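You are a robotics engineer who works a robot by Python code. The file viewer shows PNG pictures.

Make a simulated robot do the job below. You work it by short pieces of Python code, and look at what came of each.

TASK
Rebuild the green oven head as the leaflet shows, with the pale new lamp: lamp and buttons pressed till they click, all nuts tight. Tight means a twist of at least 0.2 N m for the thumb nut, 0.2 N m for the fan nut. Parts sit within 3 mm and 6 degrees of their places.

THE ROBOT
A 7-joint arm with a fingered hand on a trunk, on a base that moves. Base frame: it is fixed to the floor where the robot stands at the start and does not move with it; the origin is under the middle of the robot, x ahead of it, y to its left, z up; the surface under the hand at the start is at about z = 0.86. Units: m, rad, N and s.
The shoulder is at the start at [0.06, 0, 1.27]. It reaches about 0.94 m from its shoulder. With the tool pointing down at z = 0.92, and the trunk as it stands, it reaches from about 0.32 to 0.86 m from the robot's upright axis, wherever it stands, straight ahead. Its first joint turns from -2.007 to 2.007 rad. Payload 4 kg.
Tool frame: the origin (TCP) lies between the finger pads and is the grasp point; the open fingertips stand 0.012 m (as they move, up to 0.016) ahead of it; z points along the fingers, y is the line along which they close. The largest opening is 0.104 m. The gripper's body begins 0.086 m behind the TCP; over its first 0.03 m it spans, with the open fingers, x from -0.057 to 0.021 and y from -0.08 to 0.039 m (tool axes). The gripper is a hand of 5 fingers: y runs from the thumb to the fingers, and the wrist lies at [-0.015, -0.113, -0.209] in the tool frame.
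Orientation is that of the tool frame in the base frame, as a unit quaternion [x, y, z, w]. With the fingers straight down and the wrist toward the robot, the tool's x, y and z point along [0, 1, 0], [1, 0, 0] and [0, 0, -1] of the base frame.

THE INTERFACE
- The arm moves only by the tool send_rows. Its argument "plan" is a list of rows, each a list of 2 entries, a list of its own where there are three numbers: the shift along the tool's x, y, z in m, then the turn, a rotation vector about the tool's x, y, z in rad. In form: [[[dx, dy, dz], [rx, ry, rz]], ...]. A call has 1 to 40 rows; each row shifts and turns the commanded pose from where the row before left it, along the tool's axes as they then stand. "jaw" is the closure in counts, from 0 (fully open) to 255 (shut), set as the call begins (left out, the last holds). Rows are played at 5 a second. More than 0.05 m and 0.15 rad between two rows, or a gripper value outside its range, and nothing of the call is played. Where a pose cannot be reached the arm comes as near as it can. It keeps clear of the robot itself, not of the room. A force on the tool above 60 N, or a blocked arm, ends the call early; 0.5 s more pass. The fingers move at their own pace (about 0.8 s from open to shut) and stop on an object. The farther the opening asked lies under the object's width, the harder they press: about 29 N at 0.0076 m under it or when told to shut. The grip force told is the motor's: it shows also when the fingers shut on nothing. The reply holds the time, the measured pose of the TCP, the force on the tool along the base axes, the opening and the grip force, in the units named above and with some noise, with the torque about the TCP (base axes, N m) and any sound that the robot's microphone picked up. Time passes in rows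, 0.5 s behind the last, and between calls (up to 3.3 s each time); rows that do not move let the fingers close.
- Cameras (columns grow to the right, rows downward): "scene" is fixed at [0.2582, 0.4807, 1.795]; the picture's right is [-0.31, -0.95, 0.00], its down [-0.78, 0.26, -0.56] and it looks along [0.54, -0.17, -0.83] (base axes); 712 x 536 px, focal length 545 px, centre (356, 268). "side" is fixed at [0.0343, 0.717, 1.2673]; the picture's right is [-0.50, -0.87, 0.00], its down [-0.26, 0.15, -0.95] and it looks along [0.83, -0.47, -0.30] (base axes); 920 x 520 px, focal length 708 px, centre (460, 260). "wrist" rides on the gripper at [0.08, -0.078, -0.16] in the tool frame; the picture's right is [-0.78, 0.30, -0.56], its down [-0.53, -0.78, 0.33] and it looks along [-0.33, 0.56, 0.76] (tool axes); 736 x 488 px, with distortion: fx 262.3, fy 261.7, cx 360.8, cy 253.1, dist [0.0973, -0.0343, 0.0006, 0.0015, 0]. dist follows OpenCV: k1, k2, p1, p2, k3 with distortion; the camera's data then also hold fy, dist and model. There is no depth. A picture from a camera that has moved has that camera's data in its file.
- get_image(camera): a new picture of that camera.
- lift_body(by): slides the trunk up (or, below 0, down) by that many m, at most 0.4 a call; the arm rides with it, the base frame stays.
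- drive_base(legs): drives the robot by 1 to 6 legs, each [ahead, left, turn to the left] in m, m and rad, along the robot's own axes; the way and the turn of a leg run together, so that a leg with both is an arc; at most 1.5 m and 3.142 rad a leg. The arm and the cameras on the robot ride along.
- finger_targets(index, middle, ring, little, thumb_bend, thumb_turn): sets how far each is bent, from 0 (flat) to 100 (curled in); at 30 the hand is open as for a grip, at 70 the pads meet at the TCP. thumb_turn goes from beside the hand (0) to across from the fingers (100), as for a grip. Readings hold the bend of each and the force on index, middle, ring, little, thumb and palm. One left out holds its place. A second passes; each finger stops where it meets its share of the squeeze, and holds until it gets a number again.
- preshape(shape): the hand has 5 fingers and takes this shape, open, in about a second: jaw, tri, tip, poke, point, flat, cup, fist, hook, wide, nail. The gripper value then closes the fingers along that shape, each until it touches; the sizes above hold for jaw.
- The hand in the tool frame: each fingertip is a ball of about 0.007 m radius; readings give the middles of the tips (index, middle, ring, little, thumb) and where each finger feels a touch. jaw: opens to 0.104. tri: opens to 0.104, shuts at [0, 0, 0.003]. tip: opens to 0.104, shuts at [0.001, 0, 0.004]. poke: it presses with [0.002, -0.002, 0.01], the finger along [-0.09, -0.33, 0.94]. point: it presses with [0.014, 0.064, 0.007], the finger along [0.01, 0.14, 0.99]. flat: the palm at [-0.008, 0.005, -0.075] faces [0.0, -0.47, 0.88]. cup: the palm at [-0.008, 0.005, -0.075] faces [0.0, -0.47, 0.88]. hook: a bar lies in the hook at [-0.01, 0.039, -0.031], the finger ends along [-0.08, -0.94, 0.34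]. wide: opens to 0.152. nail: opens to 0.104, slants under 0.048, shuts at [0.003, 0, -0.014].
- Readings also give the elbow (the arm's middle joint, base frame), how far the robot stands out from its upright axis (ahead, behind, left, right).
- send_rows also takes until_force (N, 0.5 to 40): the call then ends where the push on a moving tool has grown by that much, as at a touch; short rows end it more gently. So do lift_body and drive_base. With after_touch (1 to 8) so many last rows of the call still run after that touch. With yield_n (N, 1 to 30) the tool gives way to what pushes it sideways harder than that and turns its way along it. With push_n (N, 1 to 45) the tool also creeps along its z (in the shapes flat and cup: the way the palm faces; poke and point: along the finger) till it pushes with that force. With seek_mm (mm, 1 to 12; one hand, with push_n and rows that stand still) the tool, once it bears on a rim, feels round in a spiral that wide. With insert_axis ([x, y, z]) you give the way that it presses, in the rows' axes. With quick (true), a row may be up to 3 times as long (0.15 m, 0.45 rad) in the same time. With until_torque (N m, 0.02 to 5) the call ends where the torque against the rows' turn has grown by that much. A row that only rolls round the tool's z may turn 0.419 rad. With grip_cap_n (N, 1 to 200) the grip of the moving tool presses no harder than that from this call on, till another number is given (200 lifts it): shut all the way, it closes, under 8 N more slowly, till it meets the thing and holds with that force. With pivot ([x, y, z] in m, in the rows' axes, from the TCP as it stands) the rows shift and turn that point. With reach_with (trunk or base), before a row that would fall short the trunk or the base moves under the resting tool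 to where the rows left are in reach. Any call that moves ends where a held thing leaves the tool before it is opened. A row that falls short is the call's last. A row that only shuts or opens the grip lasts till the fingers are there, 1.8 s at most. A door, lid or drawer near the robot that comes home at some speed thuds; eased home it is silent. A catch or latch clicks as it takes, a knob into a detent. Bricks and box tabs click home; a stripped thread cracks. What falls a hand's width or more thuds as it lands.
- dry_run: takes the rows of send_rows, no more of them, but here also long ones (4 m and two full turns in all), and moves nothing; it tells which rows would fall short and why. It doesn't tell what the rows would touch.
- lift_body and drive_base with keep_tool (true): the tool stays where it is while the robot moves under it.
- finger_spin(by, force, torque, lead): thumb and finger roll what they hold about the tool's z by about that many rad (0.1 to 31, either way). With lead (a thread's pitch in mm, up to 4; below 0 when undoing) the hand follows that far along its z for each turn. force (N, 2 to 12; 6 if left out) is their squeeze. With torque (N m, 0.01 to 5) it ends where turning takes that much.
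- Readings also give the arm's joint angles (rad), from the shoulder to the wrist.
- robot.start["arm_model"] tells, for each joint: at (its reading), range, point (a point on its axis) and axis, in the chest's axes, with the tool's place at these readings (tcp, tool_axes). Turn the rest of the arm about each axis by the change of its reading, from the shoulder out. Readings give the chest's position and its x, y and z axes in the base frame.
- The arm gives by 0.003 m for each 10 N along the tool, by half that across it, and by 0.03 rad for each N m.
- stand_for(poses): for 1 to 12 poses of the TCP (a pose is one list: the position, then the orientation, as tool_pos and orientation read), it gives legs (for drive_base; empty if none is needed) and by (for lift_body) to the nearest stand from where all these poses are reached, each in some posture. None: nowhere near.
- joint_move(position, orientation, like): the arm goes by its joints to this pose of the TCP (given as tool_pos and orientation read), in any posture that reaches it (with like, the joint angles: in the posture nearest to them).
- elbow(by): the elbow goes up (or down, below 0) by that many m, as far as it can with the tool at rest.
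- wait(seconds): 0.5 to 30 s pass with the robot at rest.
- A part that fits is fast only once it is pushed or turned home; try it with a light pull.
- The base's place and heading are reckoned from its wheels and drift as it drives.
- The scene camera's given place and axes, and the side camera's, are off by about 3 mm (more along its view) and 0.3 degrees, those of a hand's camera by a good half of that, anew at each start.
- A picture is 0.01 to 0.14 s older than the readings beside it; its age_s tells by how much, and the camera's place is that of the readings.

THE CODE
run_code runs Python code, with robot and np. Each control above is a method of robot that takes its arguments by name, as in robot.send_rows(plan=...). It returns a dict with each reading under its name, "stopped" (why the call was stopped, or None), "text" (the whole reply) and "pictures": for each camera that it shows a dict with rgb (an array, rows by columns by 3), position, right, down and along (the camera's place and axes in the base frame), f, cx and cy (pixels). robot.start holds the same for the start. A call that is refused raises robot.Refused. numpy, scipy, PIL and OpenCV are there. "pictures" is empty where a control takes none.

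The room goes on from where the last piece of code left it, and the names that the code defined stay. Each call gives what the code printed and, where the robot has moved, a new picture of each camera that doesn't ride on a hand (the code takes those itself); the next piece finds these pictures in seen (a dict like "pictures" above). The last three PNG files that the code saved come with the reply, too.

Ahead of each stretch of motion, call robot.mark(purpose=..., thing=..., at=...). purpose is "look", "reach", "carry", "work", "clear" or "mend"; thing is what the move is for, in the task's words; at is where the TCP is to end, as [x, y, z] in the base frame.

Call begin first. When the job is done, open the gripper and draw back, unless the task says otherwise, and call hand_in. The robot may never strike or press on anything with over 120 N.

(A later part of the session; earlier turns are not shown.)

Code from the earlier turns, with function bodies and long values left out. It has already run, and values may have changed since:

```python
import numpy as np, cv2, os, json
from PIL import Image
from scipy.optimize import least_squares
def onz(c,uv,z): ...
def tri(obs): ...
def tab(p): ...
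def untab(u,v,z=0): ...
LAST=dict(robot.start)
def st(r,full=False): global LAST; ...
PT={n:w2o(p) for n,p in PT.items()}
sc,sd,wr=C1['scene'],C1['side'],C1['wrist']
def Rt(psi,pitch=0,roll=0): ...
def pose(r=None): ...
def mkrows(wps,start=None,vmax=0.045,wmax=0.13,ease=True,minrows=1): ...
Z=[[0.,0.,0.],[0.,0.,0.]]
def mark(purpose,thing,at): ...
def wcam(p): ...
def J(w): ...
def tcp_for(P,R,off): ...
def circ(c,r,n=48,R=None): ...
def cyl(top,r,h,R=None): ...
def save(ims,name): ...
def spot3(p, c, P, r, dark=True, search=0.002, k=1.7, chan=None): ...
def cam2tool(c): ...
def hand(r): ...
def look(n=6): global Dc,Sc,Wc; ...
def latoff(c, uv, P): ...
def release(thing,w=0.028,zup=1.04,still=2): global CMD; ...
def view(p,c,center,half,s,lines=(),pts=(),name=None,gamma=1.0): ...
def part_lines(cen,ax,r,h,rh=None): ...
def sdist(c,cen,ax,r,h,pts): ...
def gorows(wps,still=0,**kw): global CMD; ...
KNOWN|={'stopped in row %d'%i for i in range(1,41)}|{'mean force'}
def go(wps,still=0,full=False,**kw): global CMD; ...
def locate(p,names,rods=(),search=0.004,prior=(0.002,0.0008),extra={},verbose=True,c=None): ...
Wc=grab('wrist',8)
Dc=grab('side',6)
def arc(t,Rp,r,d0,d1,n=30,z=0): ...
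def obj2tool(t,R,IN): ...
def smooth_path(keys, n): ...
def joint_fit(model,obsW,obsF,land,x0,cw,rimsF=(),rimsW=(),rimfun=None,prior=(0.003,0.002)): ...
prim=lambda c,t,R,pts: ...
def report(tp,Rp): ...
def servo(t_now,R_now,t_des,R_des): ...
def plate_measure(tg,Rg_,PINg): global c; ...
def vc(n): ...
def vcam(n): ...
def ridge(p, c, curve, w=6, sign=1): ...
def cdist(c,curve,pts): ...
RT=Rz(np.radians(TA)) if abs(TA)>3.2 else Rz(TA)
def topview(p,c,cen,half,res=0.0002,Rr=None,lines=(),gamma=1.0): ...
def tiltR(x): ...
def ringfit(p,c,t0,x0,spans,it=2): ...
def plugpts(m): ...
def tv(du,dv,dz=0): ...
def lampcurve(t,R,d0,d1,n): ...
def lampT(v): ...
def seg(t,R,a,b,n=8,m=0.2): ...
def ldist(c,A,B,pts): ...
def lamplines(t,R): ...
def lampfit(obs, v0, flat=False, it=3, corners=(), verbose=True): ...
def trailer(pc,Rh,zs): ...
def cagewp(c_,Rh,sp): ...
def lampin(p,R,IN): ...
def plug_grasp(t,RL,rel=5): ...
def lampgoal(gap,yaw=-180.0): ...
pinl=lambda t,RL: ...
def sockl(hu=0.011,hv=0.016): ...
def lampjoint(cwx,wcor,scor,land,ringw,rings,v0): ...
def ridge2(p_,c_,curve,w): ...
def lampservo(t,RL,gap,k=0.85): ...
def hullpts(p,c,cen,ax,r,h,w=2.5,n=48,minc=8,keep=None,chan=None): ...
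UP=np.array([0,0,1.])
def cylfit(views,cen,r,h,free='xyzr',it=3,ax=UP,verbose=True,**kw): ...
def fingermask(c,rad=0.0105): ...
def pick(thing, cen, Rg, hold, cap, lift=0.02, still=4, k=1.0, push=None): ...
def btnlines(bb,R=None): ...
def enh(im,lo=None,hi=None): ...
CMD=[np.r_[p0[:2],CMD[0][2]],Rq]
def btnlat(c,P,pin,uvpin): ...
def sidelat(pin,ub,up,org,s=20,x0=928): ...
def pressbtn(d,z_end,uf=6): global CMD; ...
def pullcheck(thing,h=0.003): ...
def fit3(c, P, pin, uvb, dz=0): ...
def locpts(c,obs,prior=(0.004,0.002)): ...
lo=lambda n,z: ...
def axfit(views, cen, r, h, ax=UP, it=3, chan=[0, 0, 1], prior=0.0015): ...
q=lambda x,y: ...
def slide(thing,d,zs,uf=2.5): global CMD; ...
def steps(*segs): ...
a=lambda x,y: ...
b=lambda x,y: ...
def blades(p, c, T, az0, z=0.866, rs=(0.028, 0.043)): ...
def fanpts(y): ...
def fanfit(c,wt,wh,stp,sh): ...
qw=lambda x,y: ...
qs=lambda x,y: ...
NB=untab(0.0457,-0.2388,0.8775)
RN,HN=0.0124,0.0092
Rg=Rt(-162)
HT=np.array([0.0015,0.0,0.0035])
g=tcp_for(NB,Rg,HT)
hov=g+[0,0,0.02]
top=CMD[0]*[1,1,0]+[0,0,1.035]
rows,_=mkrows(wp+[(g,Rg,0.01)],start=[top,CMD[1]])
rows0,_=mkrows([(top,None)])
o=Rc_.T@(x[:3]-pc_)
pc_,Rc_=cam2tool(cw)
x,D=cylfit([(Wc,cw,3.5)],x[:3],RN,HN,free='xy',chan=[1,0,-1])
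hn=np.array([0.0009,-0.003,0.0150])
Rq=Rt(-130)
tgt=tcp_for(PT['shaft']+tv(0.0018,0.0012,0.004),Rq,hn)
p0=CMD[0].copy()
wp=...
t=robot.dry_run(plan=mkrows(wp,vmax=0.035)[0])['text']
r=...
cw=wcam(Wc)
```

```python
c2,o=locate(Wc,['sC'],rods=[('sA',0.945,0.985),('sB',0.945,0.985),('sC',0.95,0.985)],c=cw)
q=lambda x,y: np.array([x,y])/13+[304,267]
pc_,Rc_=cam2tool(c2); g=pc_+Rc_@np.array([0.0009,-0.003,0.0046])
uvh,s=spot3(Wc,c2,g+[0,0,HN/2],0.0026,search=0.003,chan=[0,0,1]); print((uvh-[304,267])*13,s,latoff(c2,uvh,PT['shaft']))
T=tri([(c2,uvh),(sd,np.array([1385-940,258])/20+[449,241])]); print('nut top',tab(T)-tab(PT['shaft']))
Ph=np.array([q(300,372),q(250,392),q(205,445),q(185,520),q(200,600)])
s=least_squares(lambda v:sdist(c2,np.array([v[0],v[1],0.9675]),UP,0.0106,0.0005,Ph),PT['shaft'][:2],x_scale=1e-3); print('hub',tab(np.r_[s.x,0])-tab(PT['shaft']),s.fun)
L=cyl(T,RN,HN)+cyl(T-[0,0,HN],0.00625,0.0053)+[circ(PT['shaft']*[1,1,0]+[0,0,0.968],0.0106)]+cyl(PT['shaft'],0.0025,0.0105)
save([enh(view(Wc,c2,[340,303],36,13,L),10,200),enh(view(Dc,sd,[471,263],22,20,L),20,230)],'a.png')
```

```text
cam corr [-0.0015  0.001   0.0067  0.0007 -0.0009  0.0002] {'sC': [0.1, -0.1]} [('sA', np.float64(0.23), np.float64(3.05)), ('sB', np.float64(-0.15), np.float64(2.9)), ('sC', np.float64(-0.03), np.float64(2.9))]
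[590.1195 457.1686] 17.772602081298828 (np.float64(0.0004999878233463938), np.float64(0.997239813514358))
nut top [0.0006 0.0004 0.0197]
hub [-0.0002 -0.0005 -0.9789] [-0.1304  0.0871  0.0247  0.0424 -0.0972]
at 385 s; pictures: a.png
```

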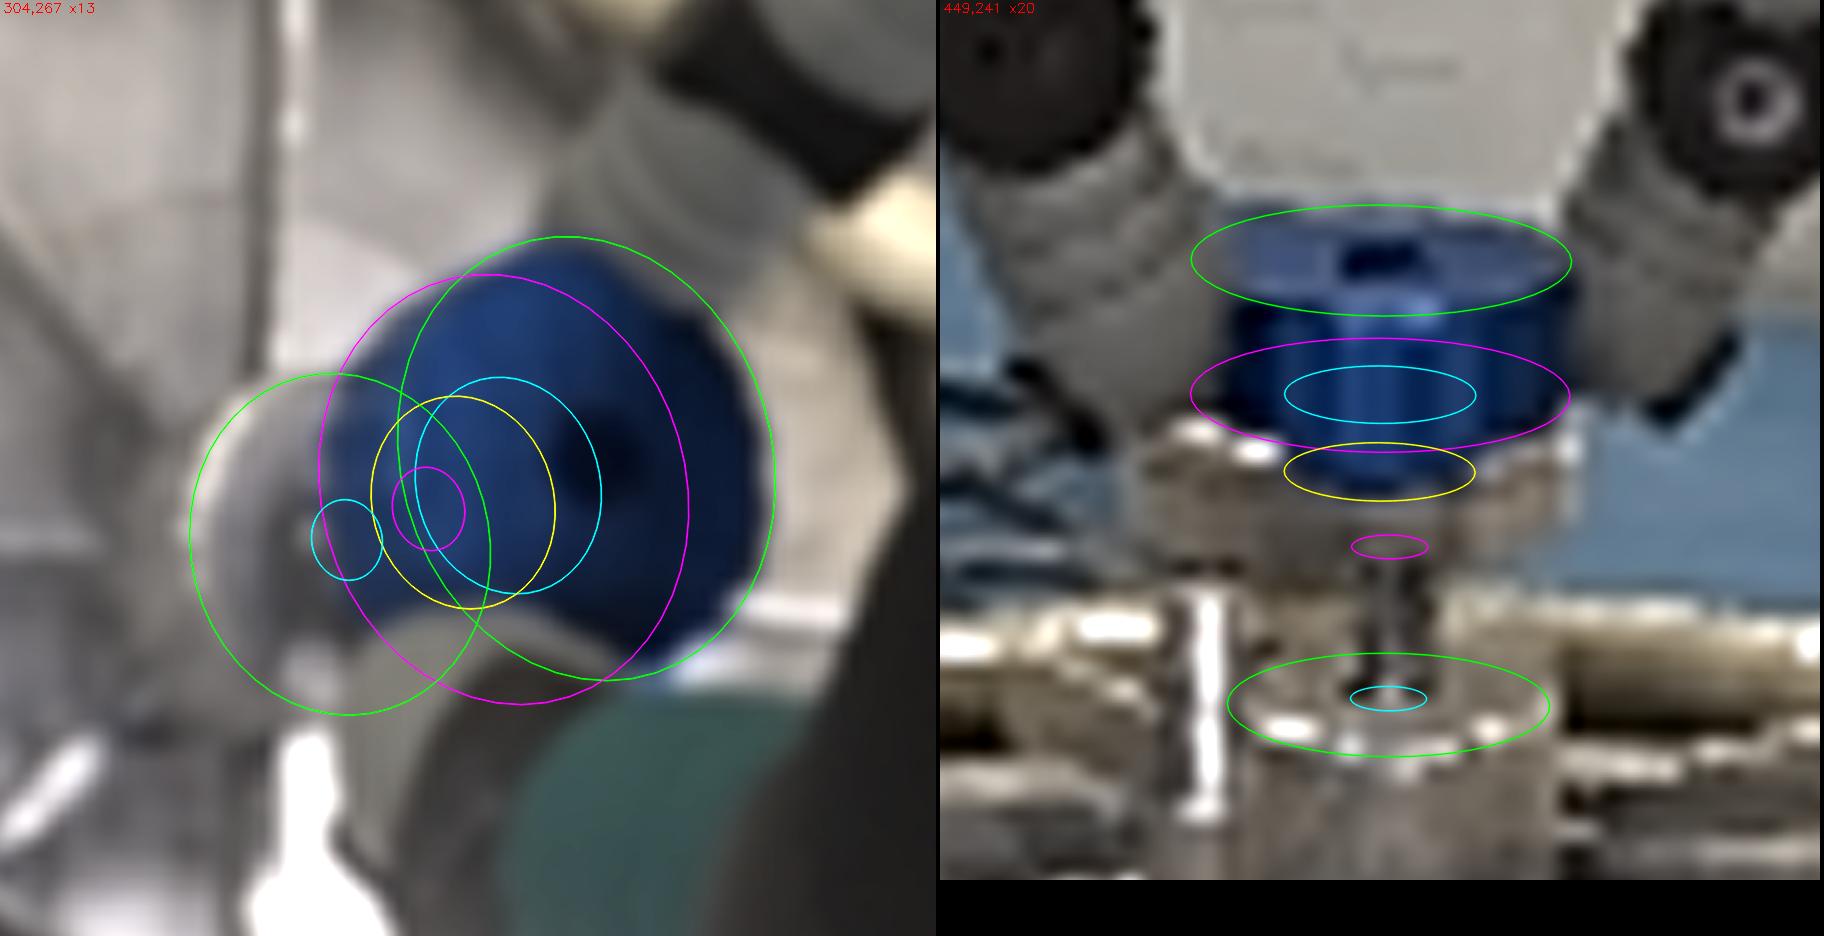

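```python
d=tv(0.0005,0.0006,0)
tgt=CMD[0]-0.8*d+[0,0,-0.004]
r=gorows([(CMD[0]-0.6*d+[0,0,-0.002],None),(tgt,None)],still=2)
def nutlook(P,cen=[471,263],chan=[0,0,1],hold=[0.0009,-0.003,0.0046],rods=[('sA',0.945,0.985),('sB',0.945,0.985),('sC',0.95,0.985)],names=['sC']):
    global cw,c2
    look(); cw=wcam(Wc); c2,o=locate(Wc,names,rods=rods,c=cw,verbose=False)
    pc_,Rc_=cam2tool(c2); g=pc_+Rc_@np.array(hold)
    uvh,s=spot3(Wc,c2,g+[0,0,HN/2],0.0026,search=0.004,chan=chan)
    us,s2=spot3(Dc,sd,onz(c2,uvh,g[2]+HN/2),0.0028,search=0.004,chan=chan)
    T=tri([(c2,uvh),(sd,us)]); print('   nut top - axis (mm)',np.round((tab(T)-tab(P))*1e3,2),'z',round(T[2],4),'scores',round(s),round(s2),'in tool',Rc_.T@(T-pc_))
    L=cyl(T,RN,HN)[:1]
    save([enh(view(Wc,c2,[340,303],36,13),10,200),enh(view(Dc,sd,cen,22,20,pts=[T]),20,230)],'a.png'); return T
T=nutlook(PT['shaft'])
```

```text
t=386.2 tab [ 0.3727 -0.1579  0.9947] F [0.3, -0.4, 0.9] T [0.01, 0.0, -0.01] w 0.0148 6.6 stop: None
   err mm [-0.4 -1.5  0.8] rot [-0.003 -0.006 -0.001] q [0.469, 0.674, 0.051, 2.215, -2.046, 0.517, 2.745] []
   nut top - axis (mm) [-0.9  -0.96 15.56] z 0.9945 scores 17 30 in tool [ 0.0008 -0.0023  0.0008]
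at 386 s; pictures: scene, side, a.png
```

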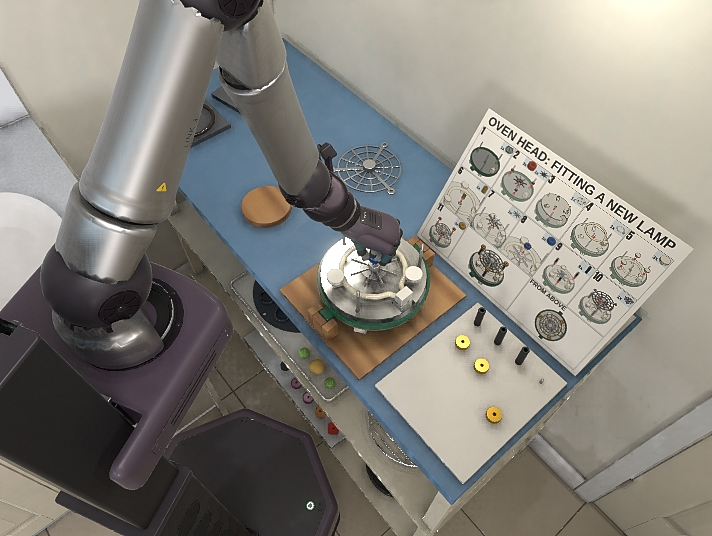

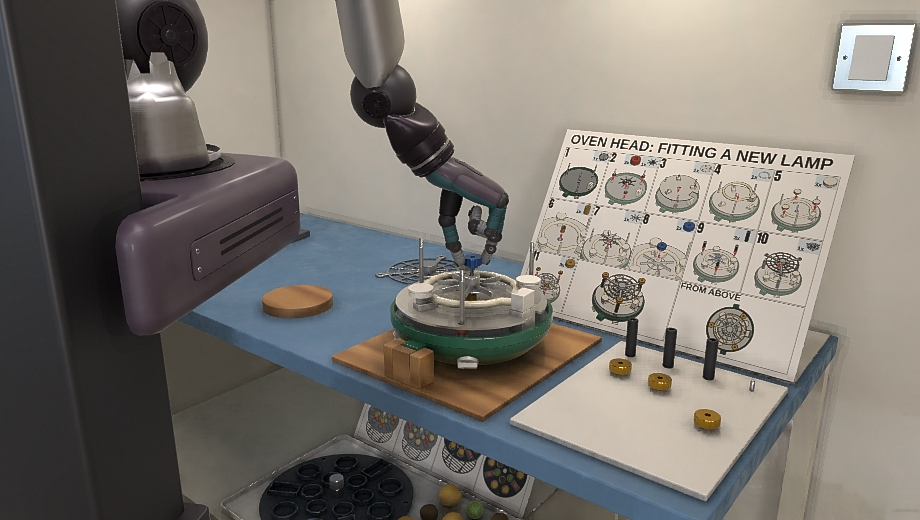

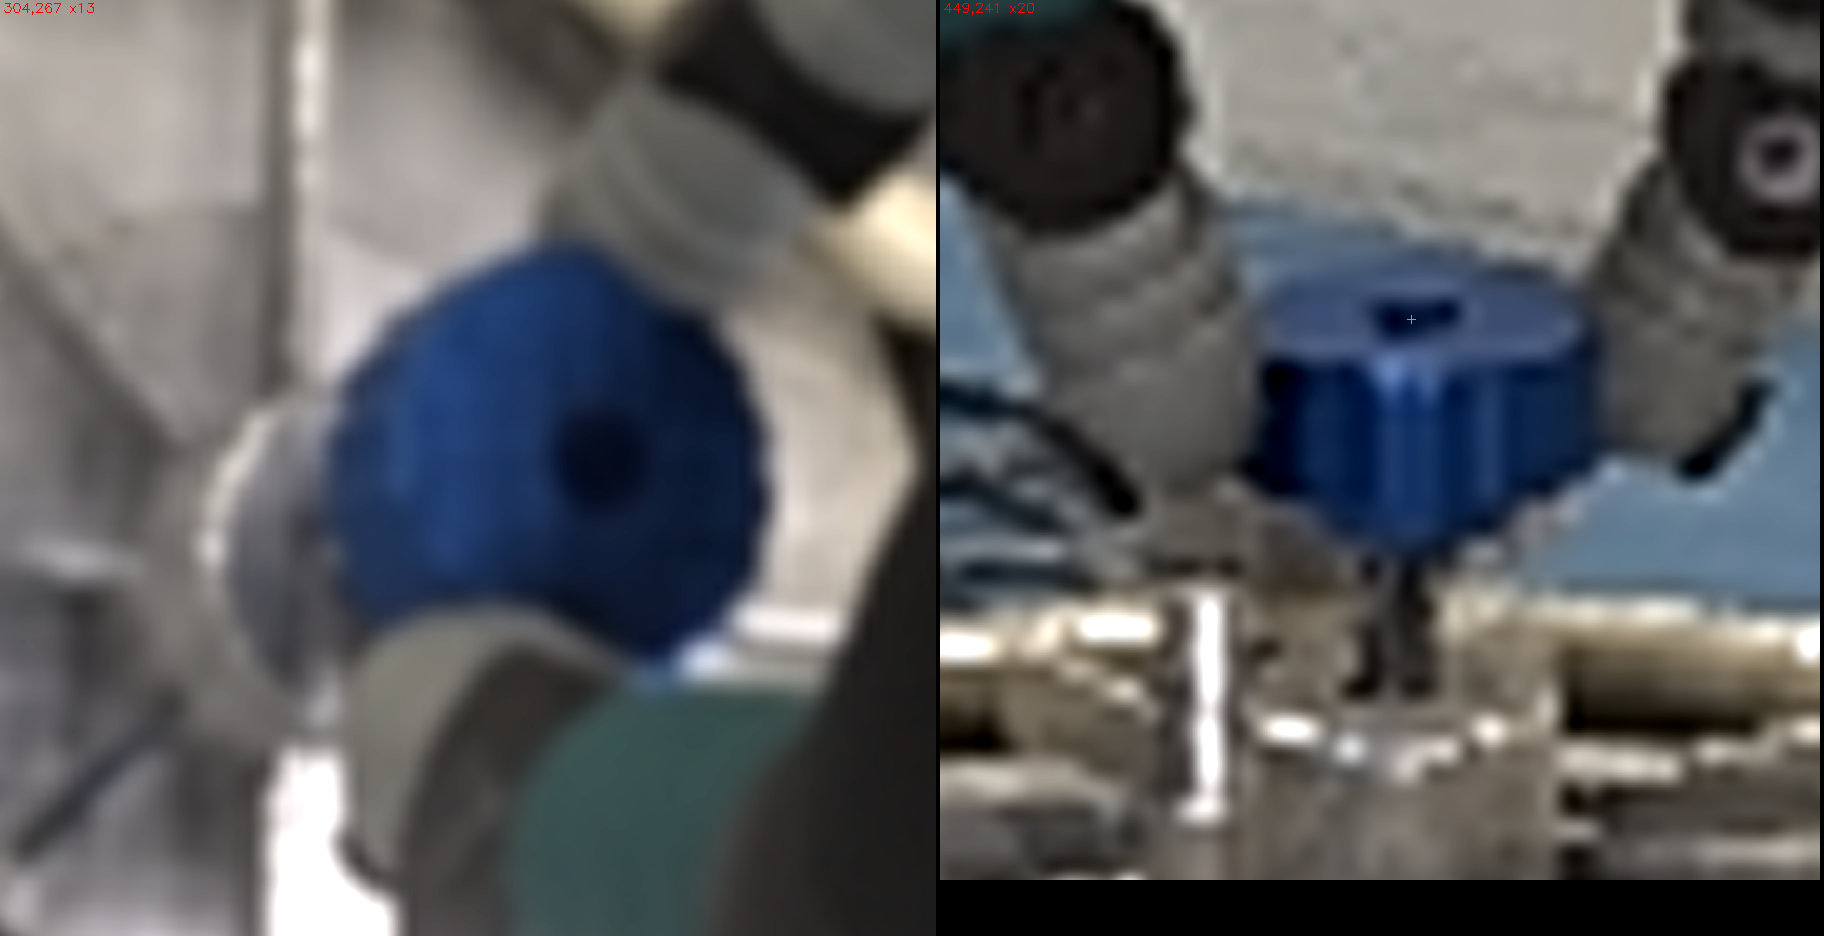

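```python
r=slide('blue fan nut',tv(-0.0006,-0.0005,0),[0.0003]+steps((0.008,0.0009)),uf=2)
T=nutlook(PT['shaft'])
```

```text
t=388.9 tab [ 0.3731 -0.1573  0.9871] F [1.0, 0.3, -1.2] T [0.0, -0.01, -0.01] w 0.0144 6.5 stop: stopped in row 10: the force on the tool changed by as much as was asked; the commanded pose now lies on the row's line, as far along as the tool got
   err mm [-0.5 -1.4  1.2] rot [-0.003 -0.006 -0.001] q [0.476, 0.7, 0.059, 2.21, -2.075, 0.532, 2.777] []
   tips [[-0.5, 12.7, 4.6], [-7.6, -2.6, -57.2], [-0.1, -19.9, 3.4]] ff [6.4, 0.1, 0.0, 0.0, 7.3, 0.0] touch [[0.0004, 0.0092, 0.0033], None, None, None, [0.0003, -0.0135, 0.0029]] []
   nut top - axis (mm) [ 0.23 -0.68  7.61] z 0.9865 scores 19 42 in tool [ 0.0012 -0.0024  0.0008]
at 389 s; pictures: scene, side, a.png
```

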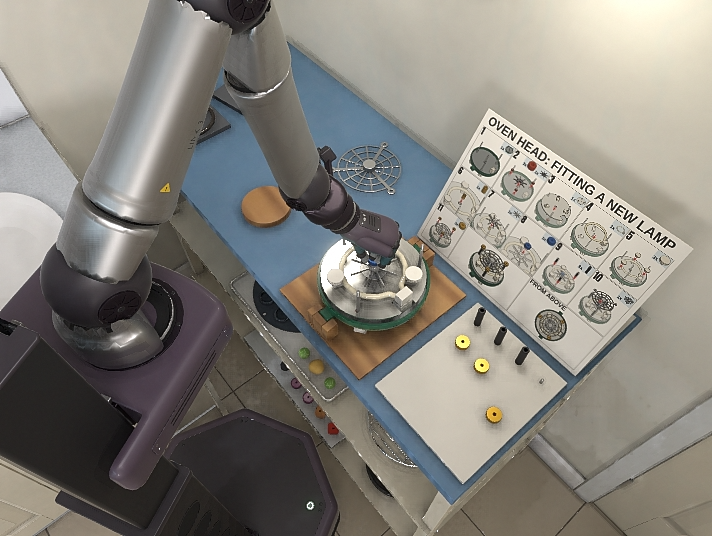

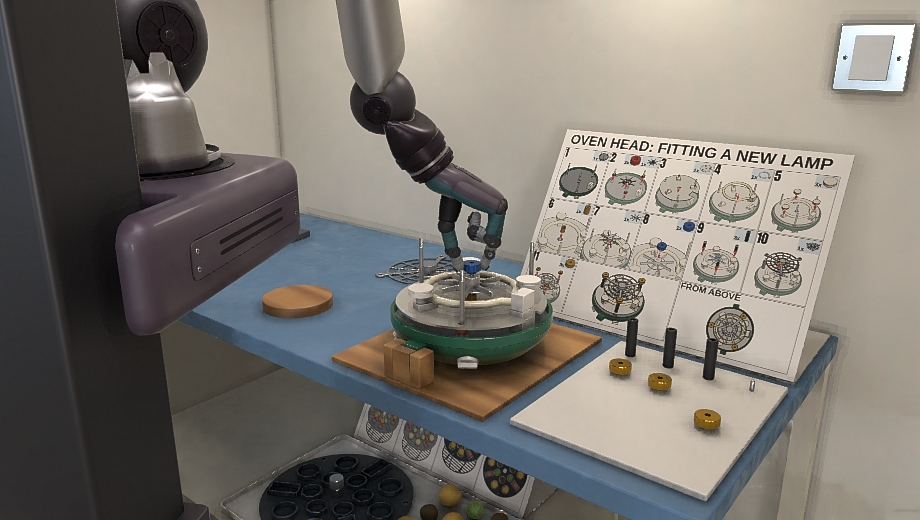

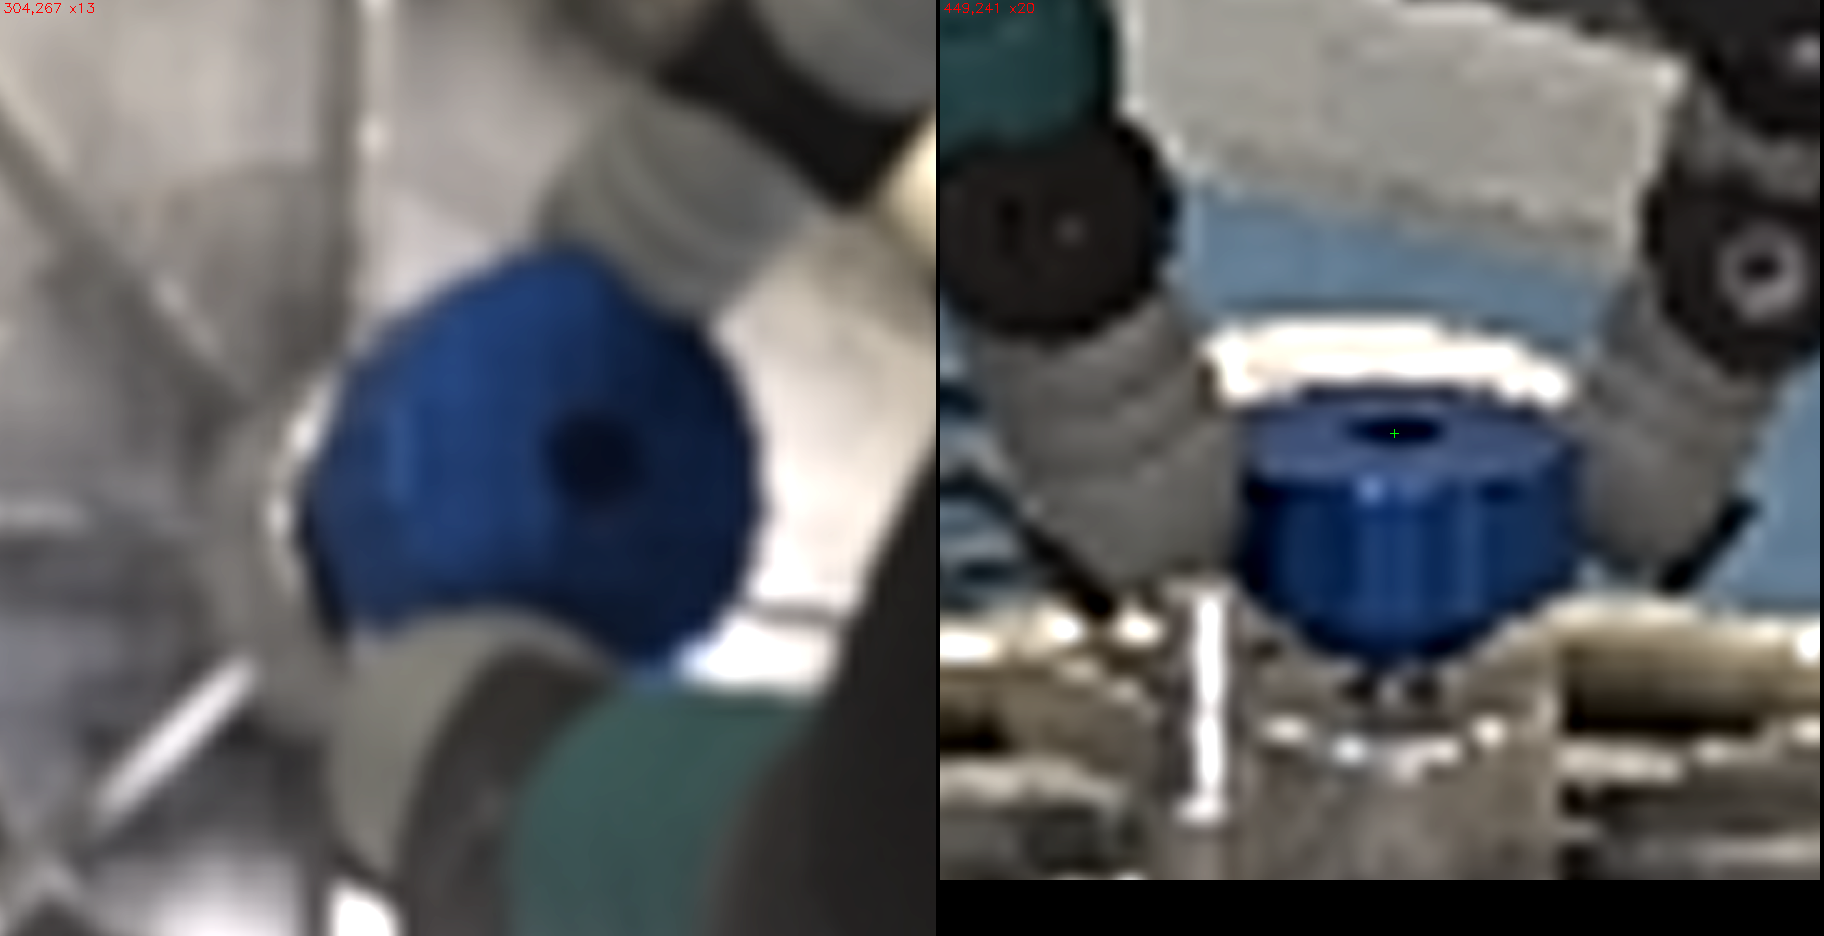

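```python
mark('work','blue fan nut',CMD[0]-[0,0,0.004])
r=robot.finger_spin(by=3.2,force=6,torque=0.25,lead=1.0); st(r,True)
T=nutlook(PT['shaft'])
```

```text
time: 399.7
tool_pos: [0.7963, 0.2659, 0.9871]
orientation: [0.988, -0.157, 0.002, 0.001]
ft_force: [0.0, -0.8, -0.5]
wrist_torque: [0.02, 0.01, 0.04]
grip_width: 0.0209
finger_force: 0.2
shape: tip
bend: [61.0, 96.0, 98.0, 99.0, 63.0, 100.0]
finger forces: [0.1, 0.0, 0.0, 0.0, 0.0, 0.0]
fingertips: [[0.0046, 0.0177, 0.0055], [-0.0085, -0.0023, -0.0514], [-0.0242, -0.0049, -0.0587], [-0.037, -0.0069, -0.0651], [-0.0047, -0.0227, 0.0036]]
joint angles: [0.476, 0.7, 0.059, 2.211, -2.075, 0.534, 2.777]
elbow: [0.7671, 0.446, 1.5356]
trunk travel left (down, up): [-0.849, 0.141]
robot x, y, heading: [0.6341, 0.6925, -0.696]
stands out: [0.433, 0.276, 0.276, 0.276]
chest position: [0.6344, 0.6915, 1.2694]
chest axes: [[0.7705, -0.6374, -0.0012], [0.6374, 0.7705, 0.0], [0.0009, -0.0008, 1.0]]
fingers rolled: 3.159
strokes: 5
   nut top - axis (mm) [ 0.42 -0.76  7.23] z 0.9861 scores 19 27 in tool [ 0.0016 -0.0022  0.0013]
at 400 s; pictures: scene, side, a.png
```

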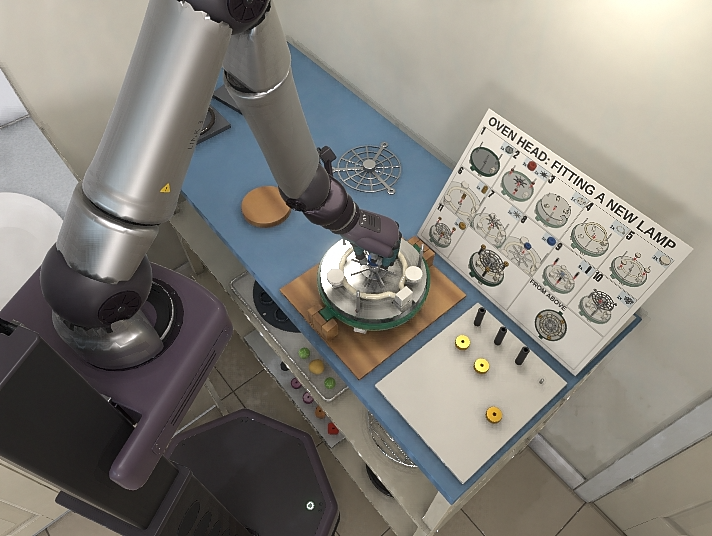

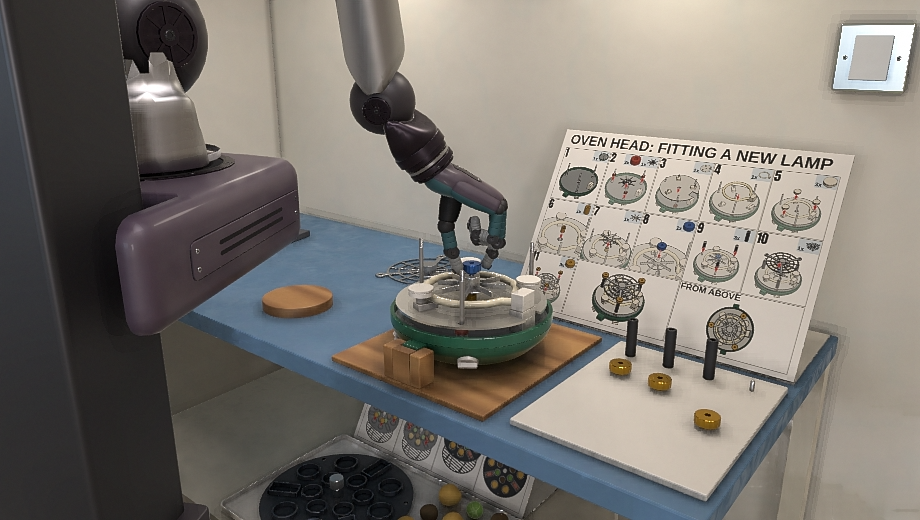

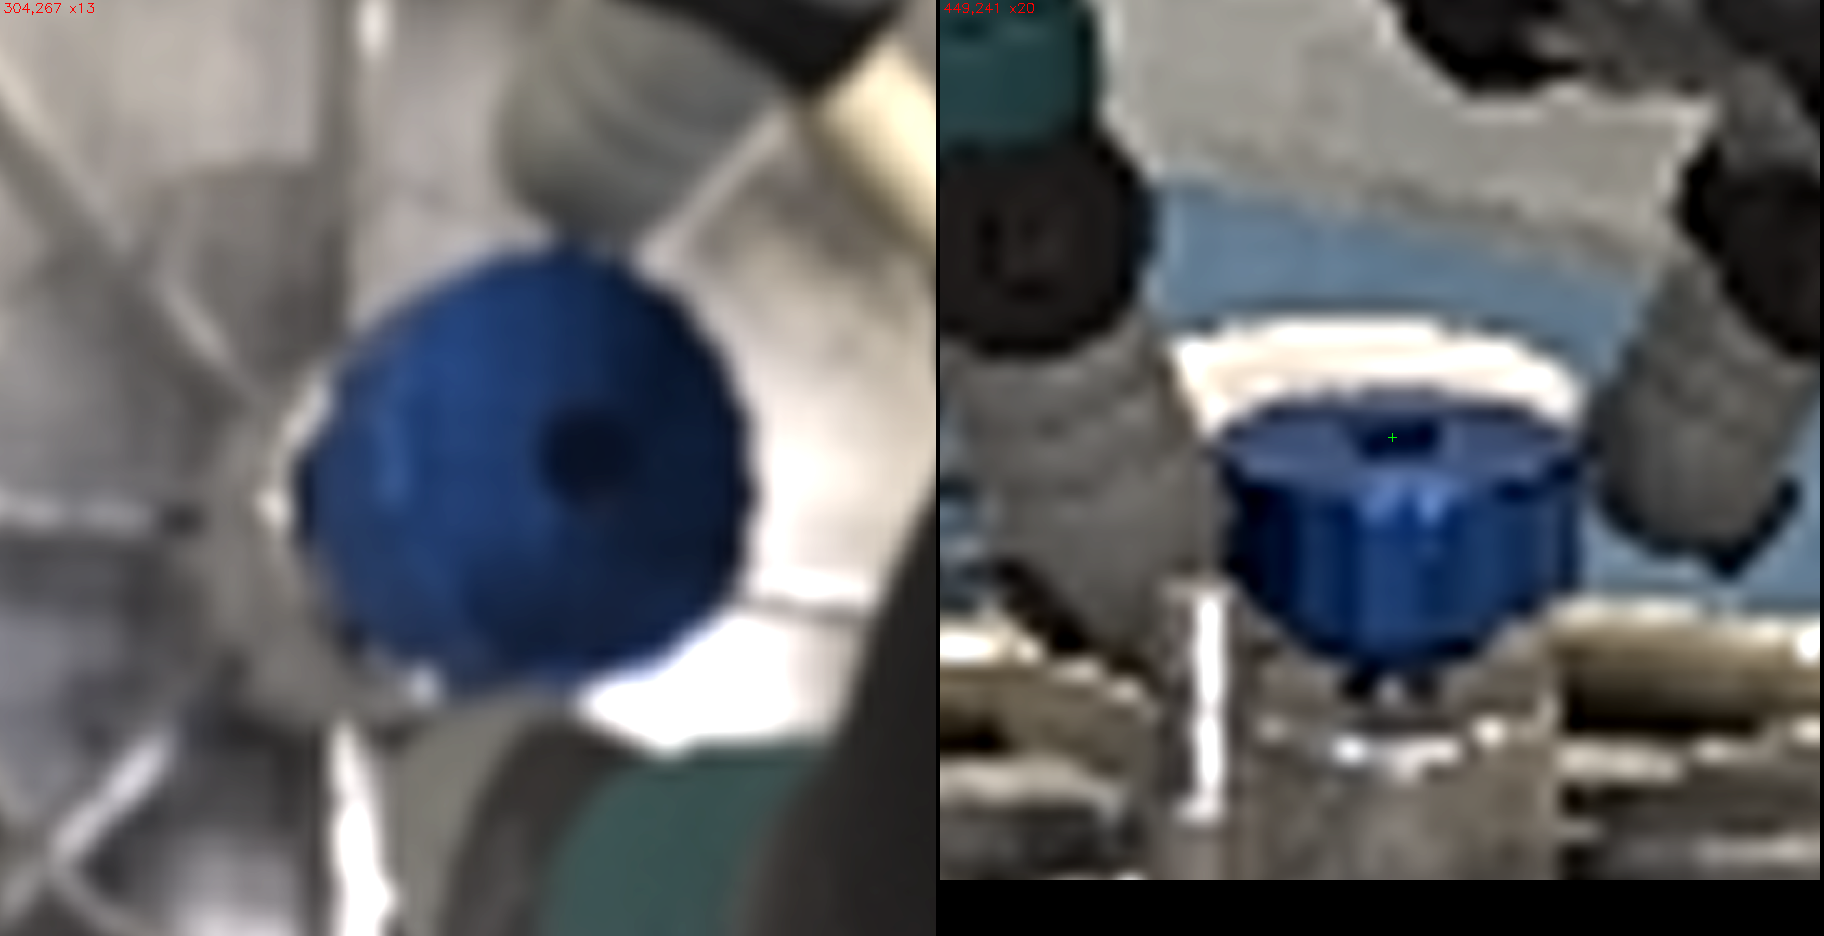

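```python
r=robot.finger_spin(by=31,force=6,torque=0.3,lead=1.0); st(r); print([(k,v) for k,v in r.items() if k not in KNOWN]); print(r['text'].split('\n')[-3:])
T=nutlook(PT['shaft'])
```

```text
t=461.3 tab [ 0.3733 -0.1568  0.9838] F [-0.7, 0.6, 0.0] T [0.03, -0.01, 0.03] w 0.0253 0.1 stop: None
[('fingers rolled', 23.475), ('strokes', 30)]
['chest axes: [[0.7706, -0.6373, -0.0012], [0.6373, 0.7706, 0.0], [0.0009, -0.0008, 1.0]]', 'fingers rolled: 23.475', 'strokes: 30']
   nut top - axis (mm) [ 0.68 -0.67  3.99] z 0.9829 scores 22 32 in tool [ 0.002  -0.0029  0.0012]
at 461 s; pictures: scene, side, a.png
```

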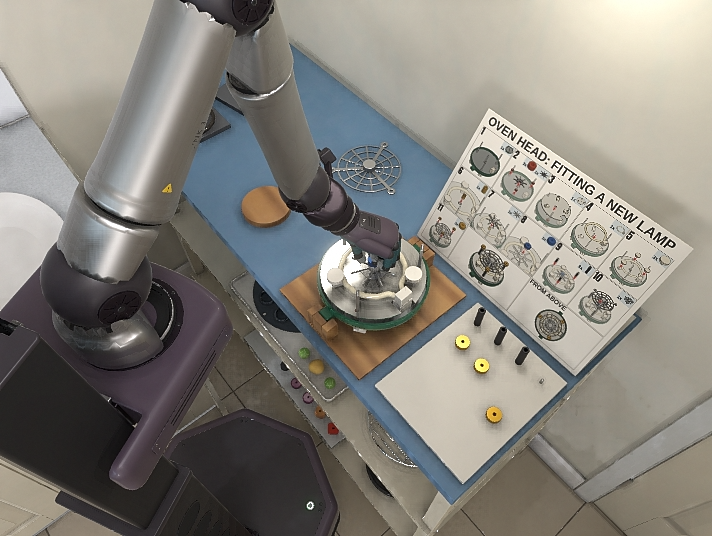

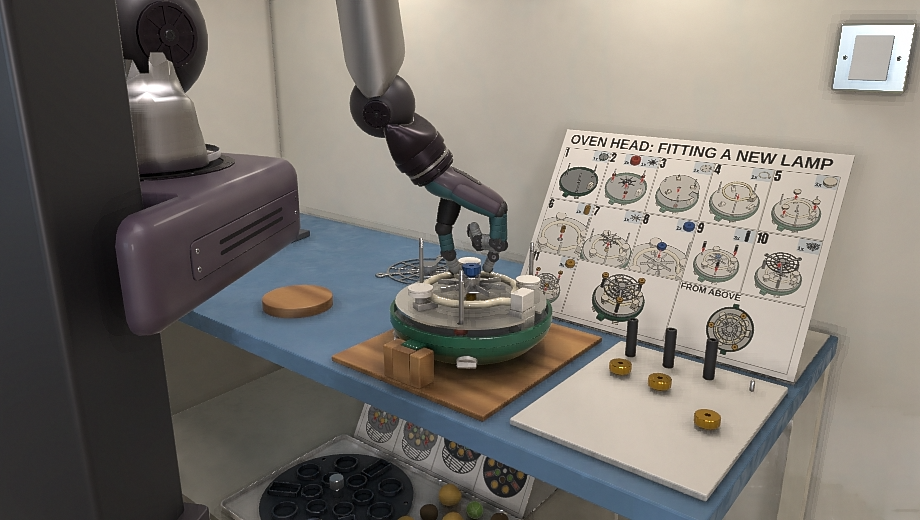

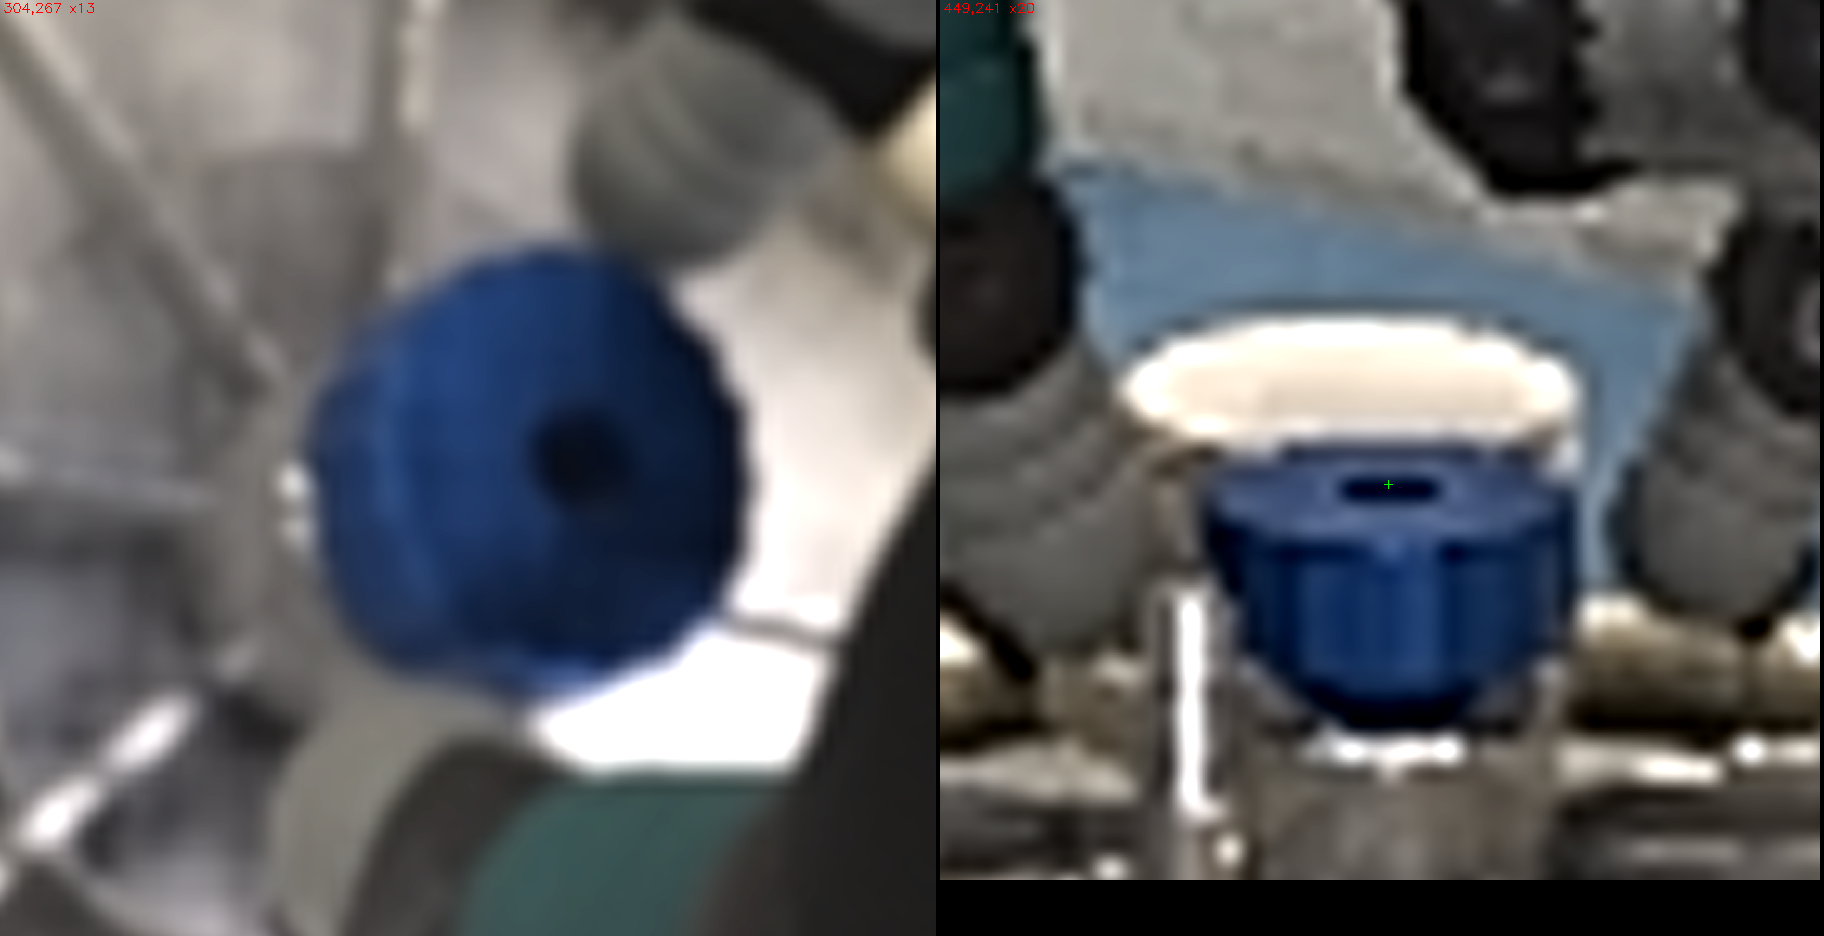

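```python
Dp=Dc; Wp=Wc
r=robot.finger_spin(by=4,force=6,torque=0.3,lead=1.0); st(r); print([(k,v) for k,v in r.items() if k not in KNOWN]); print(r['text'].split('\n')[-3:]); hand(r); print(r['joint angles'])
T=nutlook(PT['shaft'])
```

```text
t=501.1 tab [ 0.3601 -0.1603  0.9855] F [-0.8, -3.4, 0.9] T [0.03, -0.02, -0.05] w 0.0 19.6 stop: the grip shut on nothing
[('fingers rolled', 3.752), ('strokes', 5)]
['fingers rolled: 3.752', 'strokes: 5', 'stopped: the grip shut on nothing']
   tips [[1.5, 1.7, 4.1], [-9.5, -3.6, -47.6], [5.0, -8.9, 3.1]] ff [0.0, 0.0, 0.0, 0.0, 0.0, 0.0] touch None [('fingers rolled', 3.752), ('strokes', 5)]
[0.035, 0.918, -0.431, 1.751, -0.251, 0.899, 2.342]
   nut top - axis (mm) [-19.51 -10.58   6.76] z 0.9857 scores 16 14 in tool [ 0.0056 -0.0021 -0.0001]
at 501 s; pictures: scene, side, a.png
```

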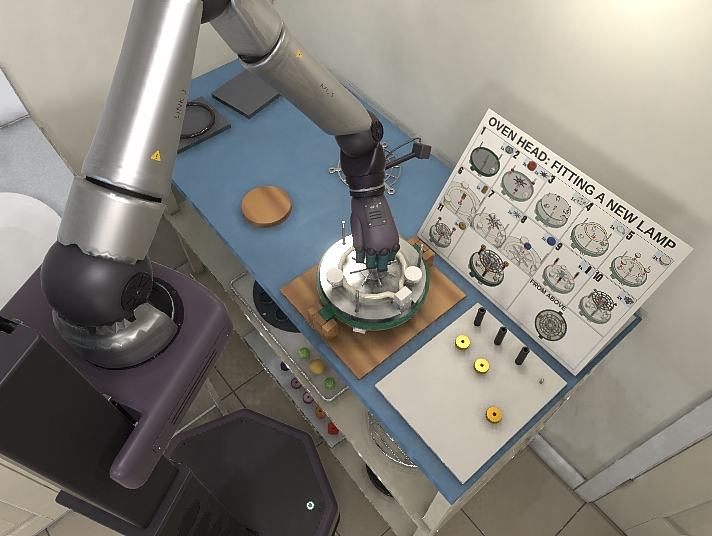

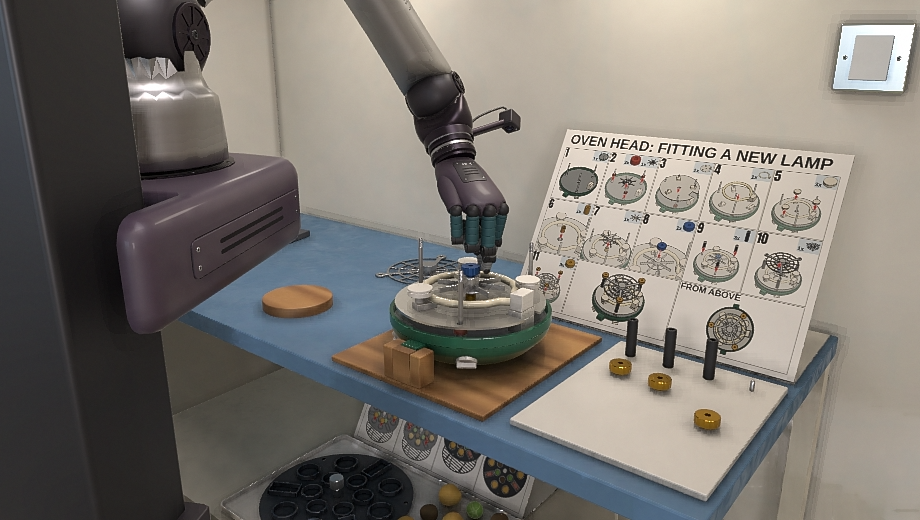

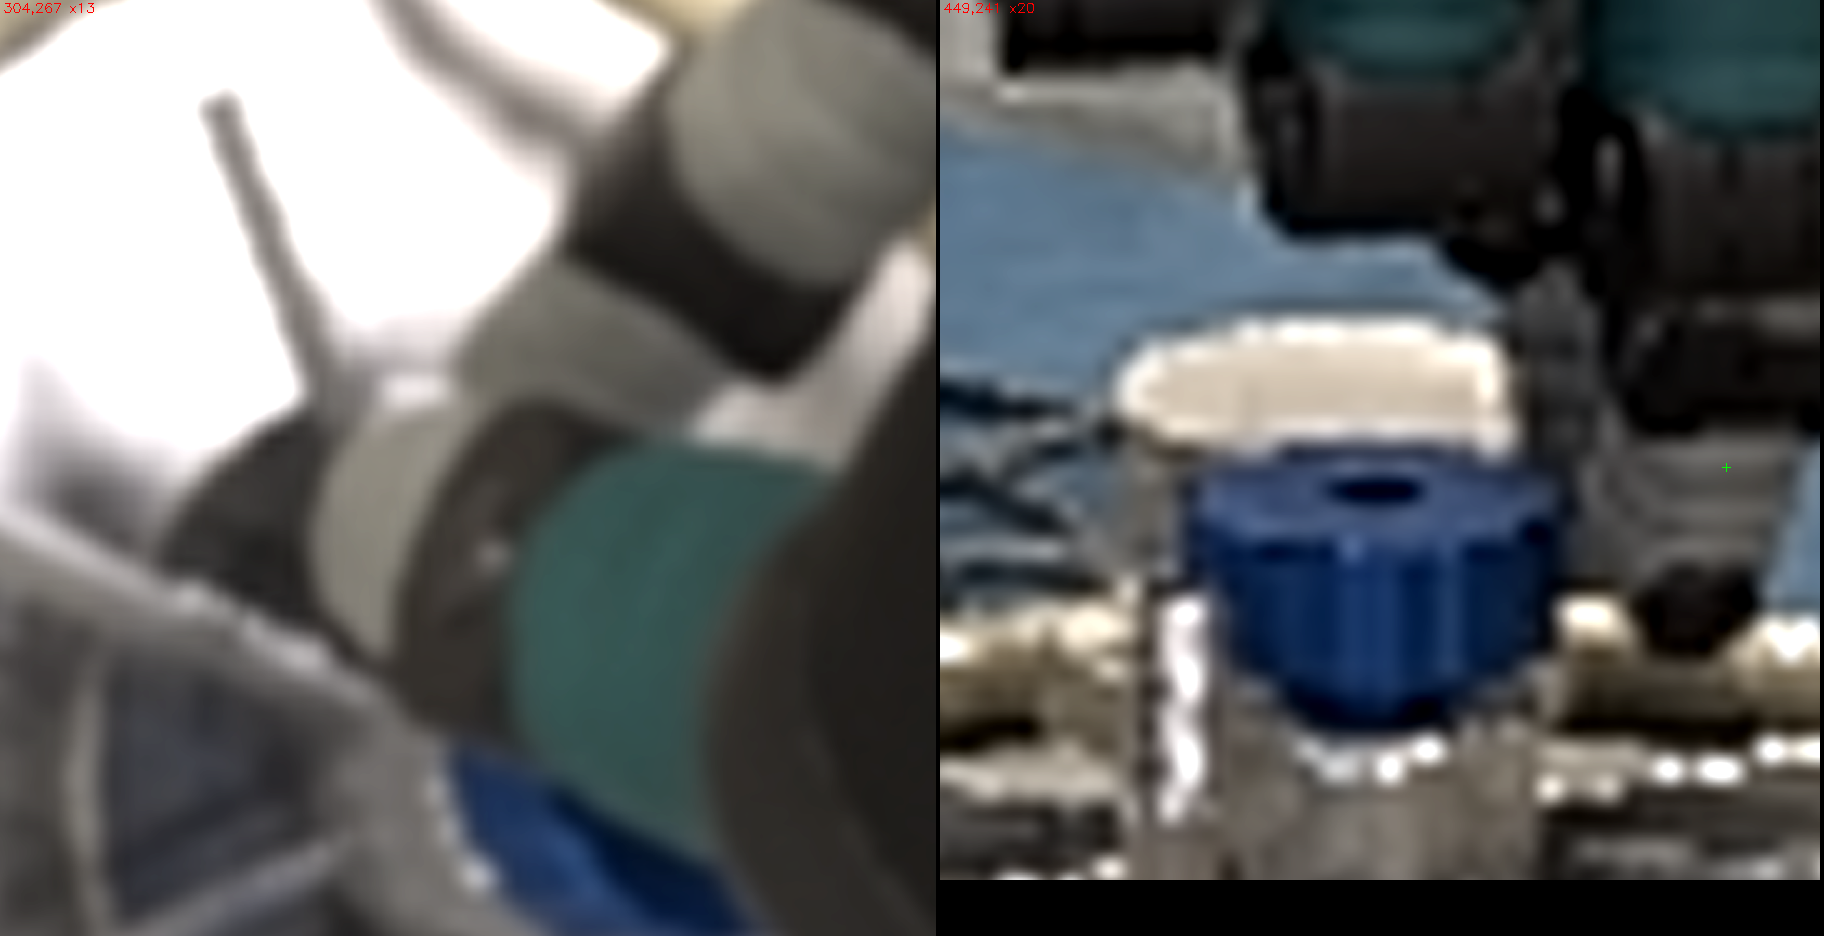

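```python
print(LAST['text']); p,R=pose(); y=RT.T@R[:,1]; print('yaw',np.degrees(np.arctan2(y[1],y[0])),R[:,2])
Image.fromarray(Wc['rgb']).resize((1472,976),Image.BICUBIC).save('a.png')
save([view(Dc,sd,[471,290],(100,90),6),view(Sc,sc,[373,280],(65,70),6)],'b.png')
```

```text
time: 501.1
tool_pos: [0.7856, 0.2579, 0.9855]
orientation: [-0.684, 0.729, -0.004, -0.003]
ft_force: [-0.8, -3.4, 0.9]
mean force: [0.68, -5.1, 0.61]
wrist_torque: [0.03, -0.02, -0.05]
grip_width: 0.0
finger_force: 19.6
shape: tip
bend: [70.0, 94.0, 95.0, 97.0, 70.0, 100.0]
finger forces: [0.0, 0.0, 0.0, 0.0, 0.0, 0.0]
fingertips: [[0.0015, 0.0017, 0.0041], [-0.0095, -0.0036, -0.0476], [-0.0247, -0.007, -0.0563], [-0.0362, -0.01, -0.0624], [0.005, -0.0089, 0.0031]]
joint angles: [0.035, 0.918, -0.431, 1.751, -0.251, 0.899, 2.342]
elbow: [0.8913, 0.4682, 1.4818]
trunk travel left (down, up): [-0.85, 0.14]
robot x, y, heading: [0.6341, 0.6925, -0.696]
stands out: [0.53, 0.276, 0.276, 0.279]
chest position: [0.6353, 0.6911, 1.2697]
chest axes: [[0.7706, -0.6373, -0.0022], [0.6373, 0.7706, 0.0], [0.0017, -0.0014, 1.0]]
fingers rolled: 3.752
strokes: 5
stopped: the grip shut on nothing
yaw 154.37739521350667 [ 0.0011 -0.0099 -0.9999]
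at 501 s; pictures: a.png, b.png
```

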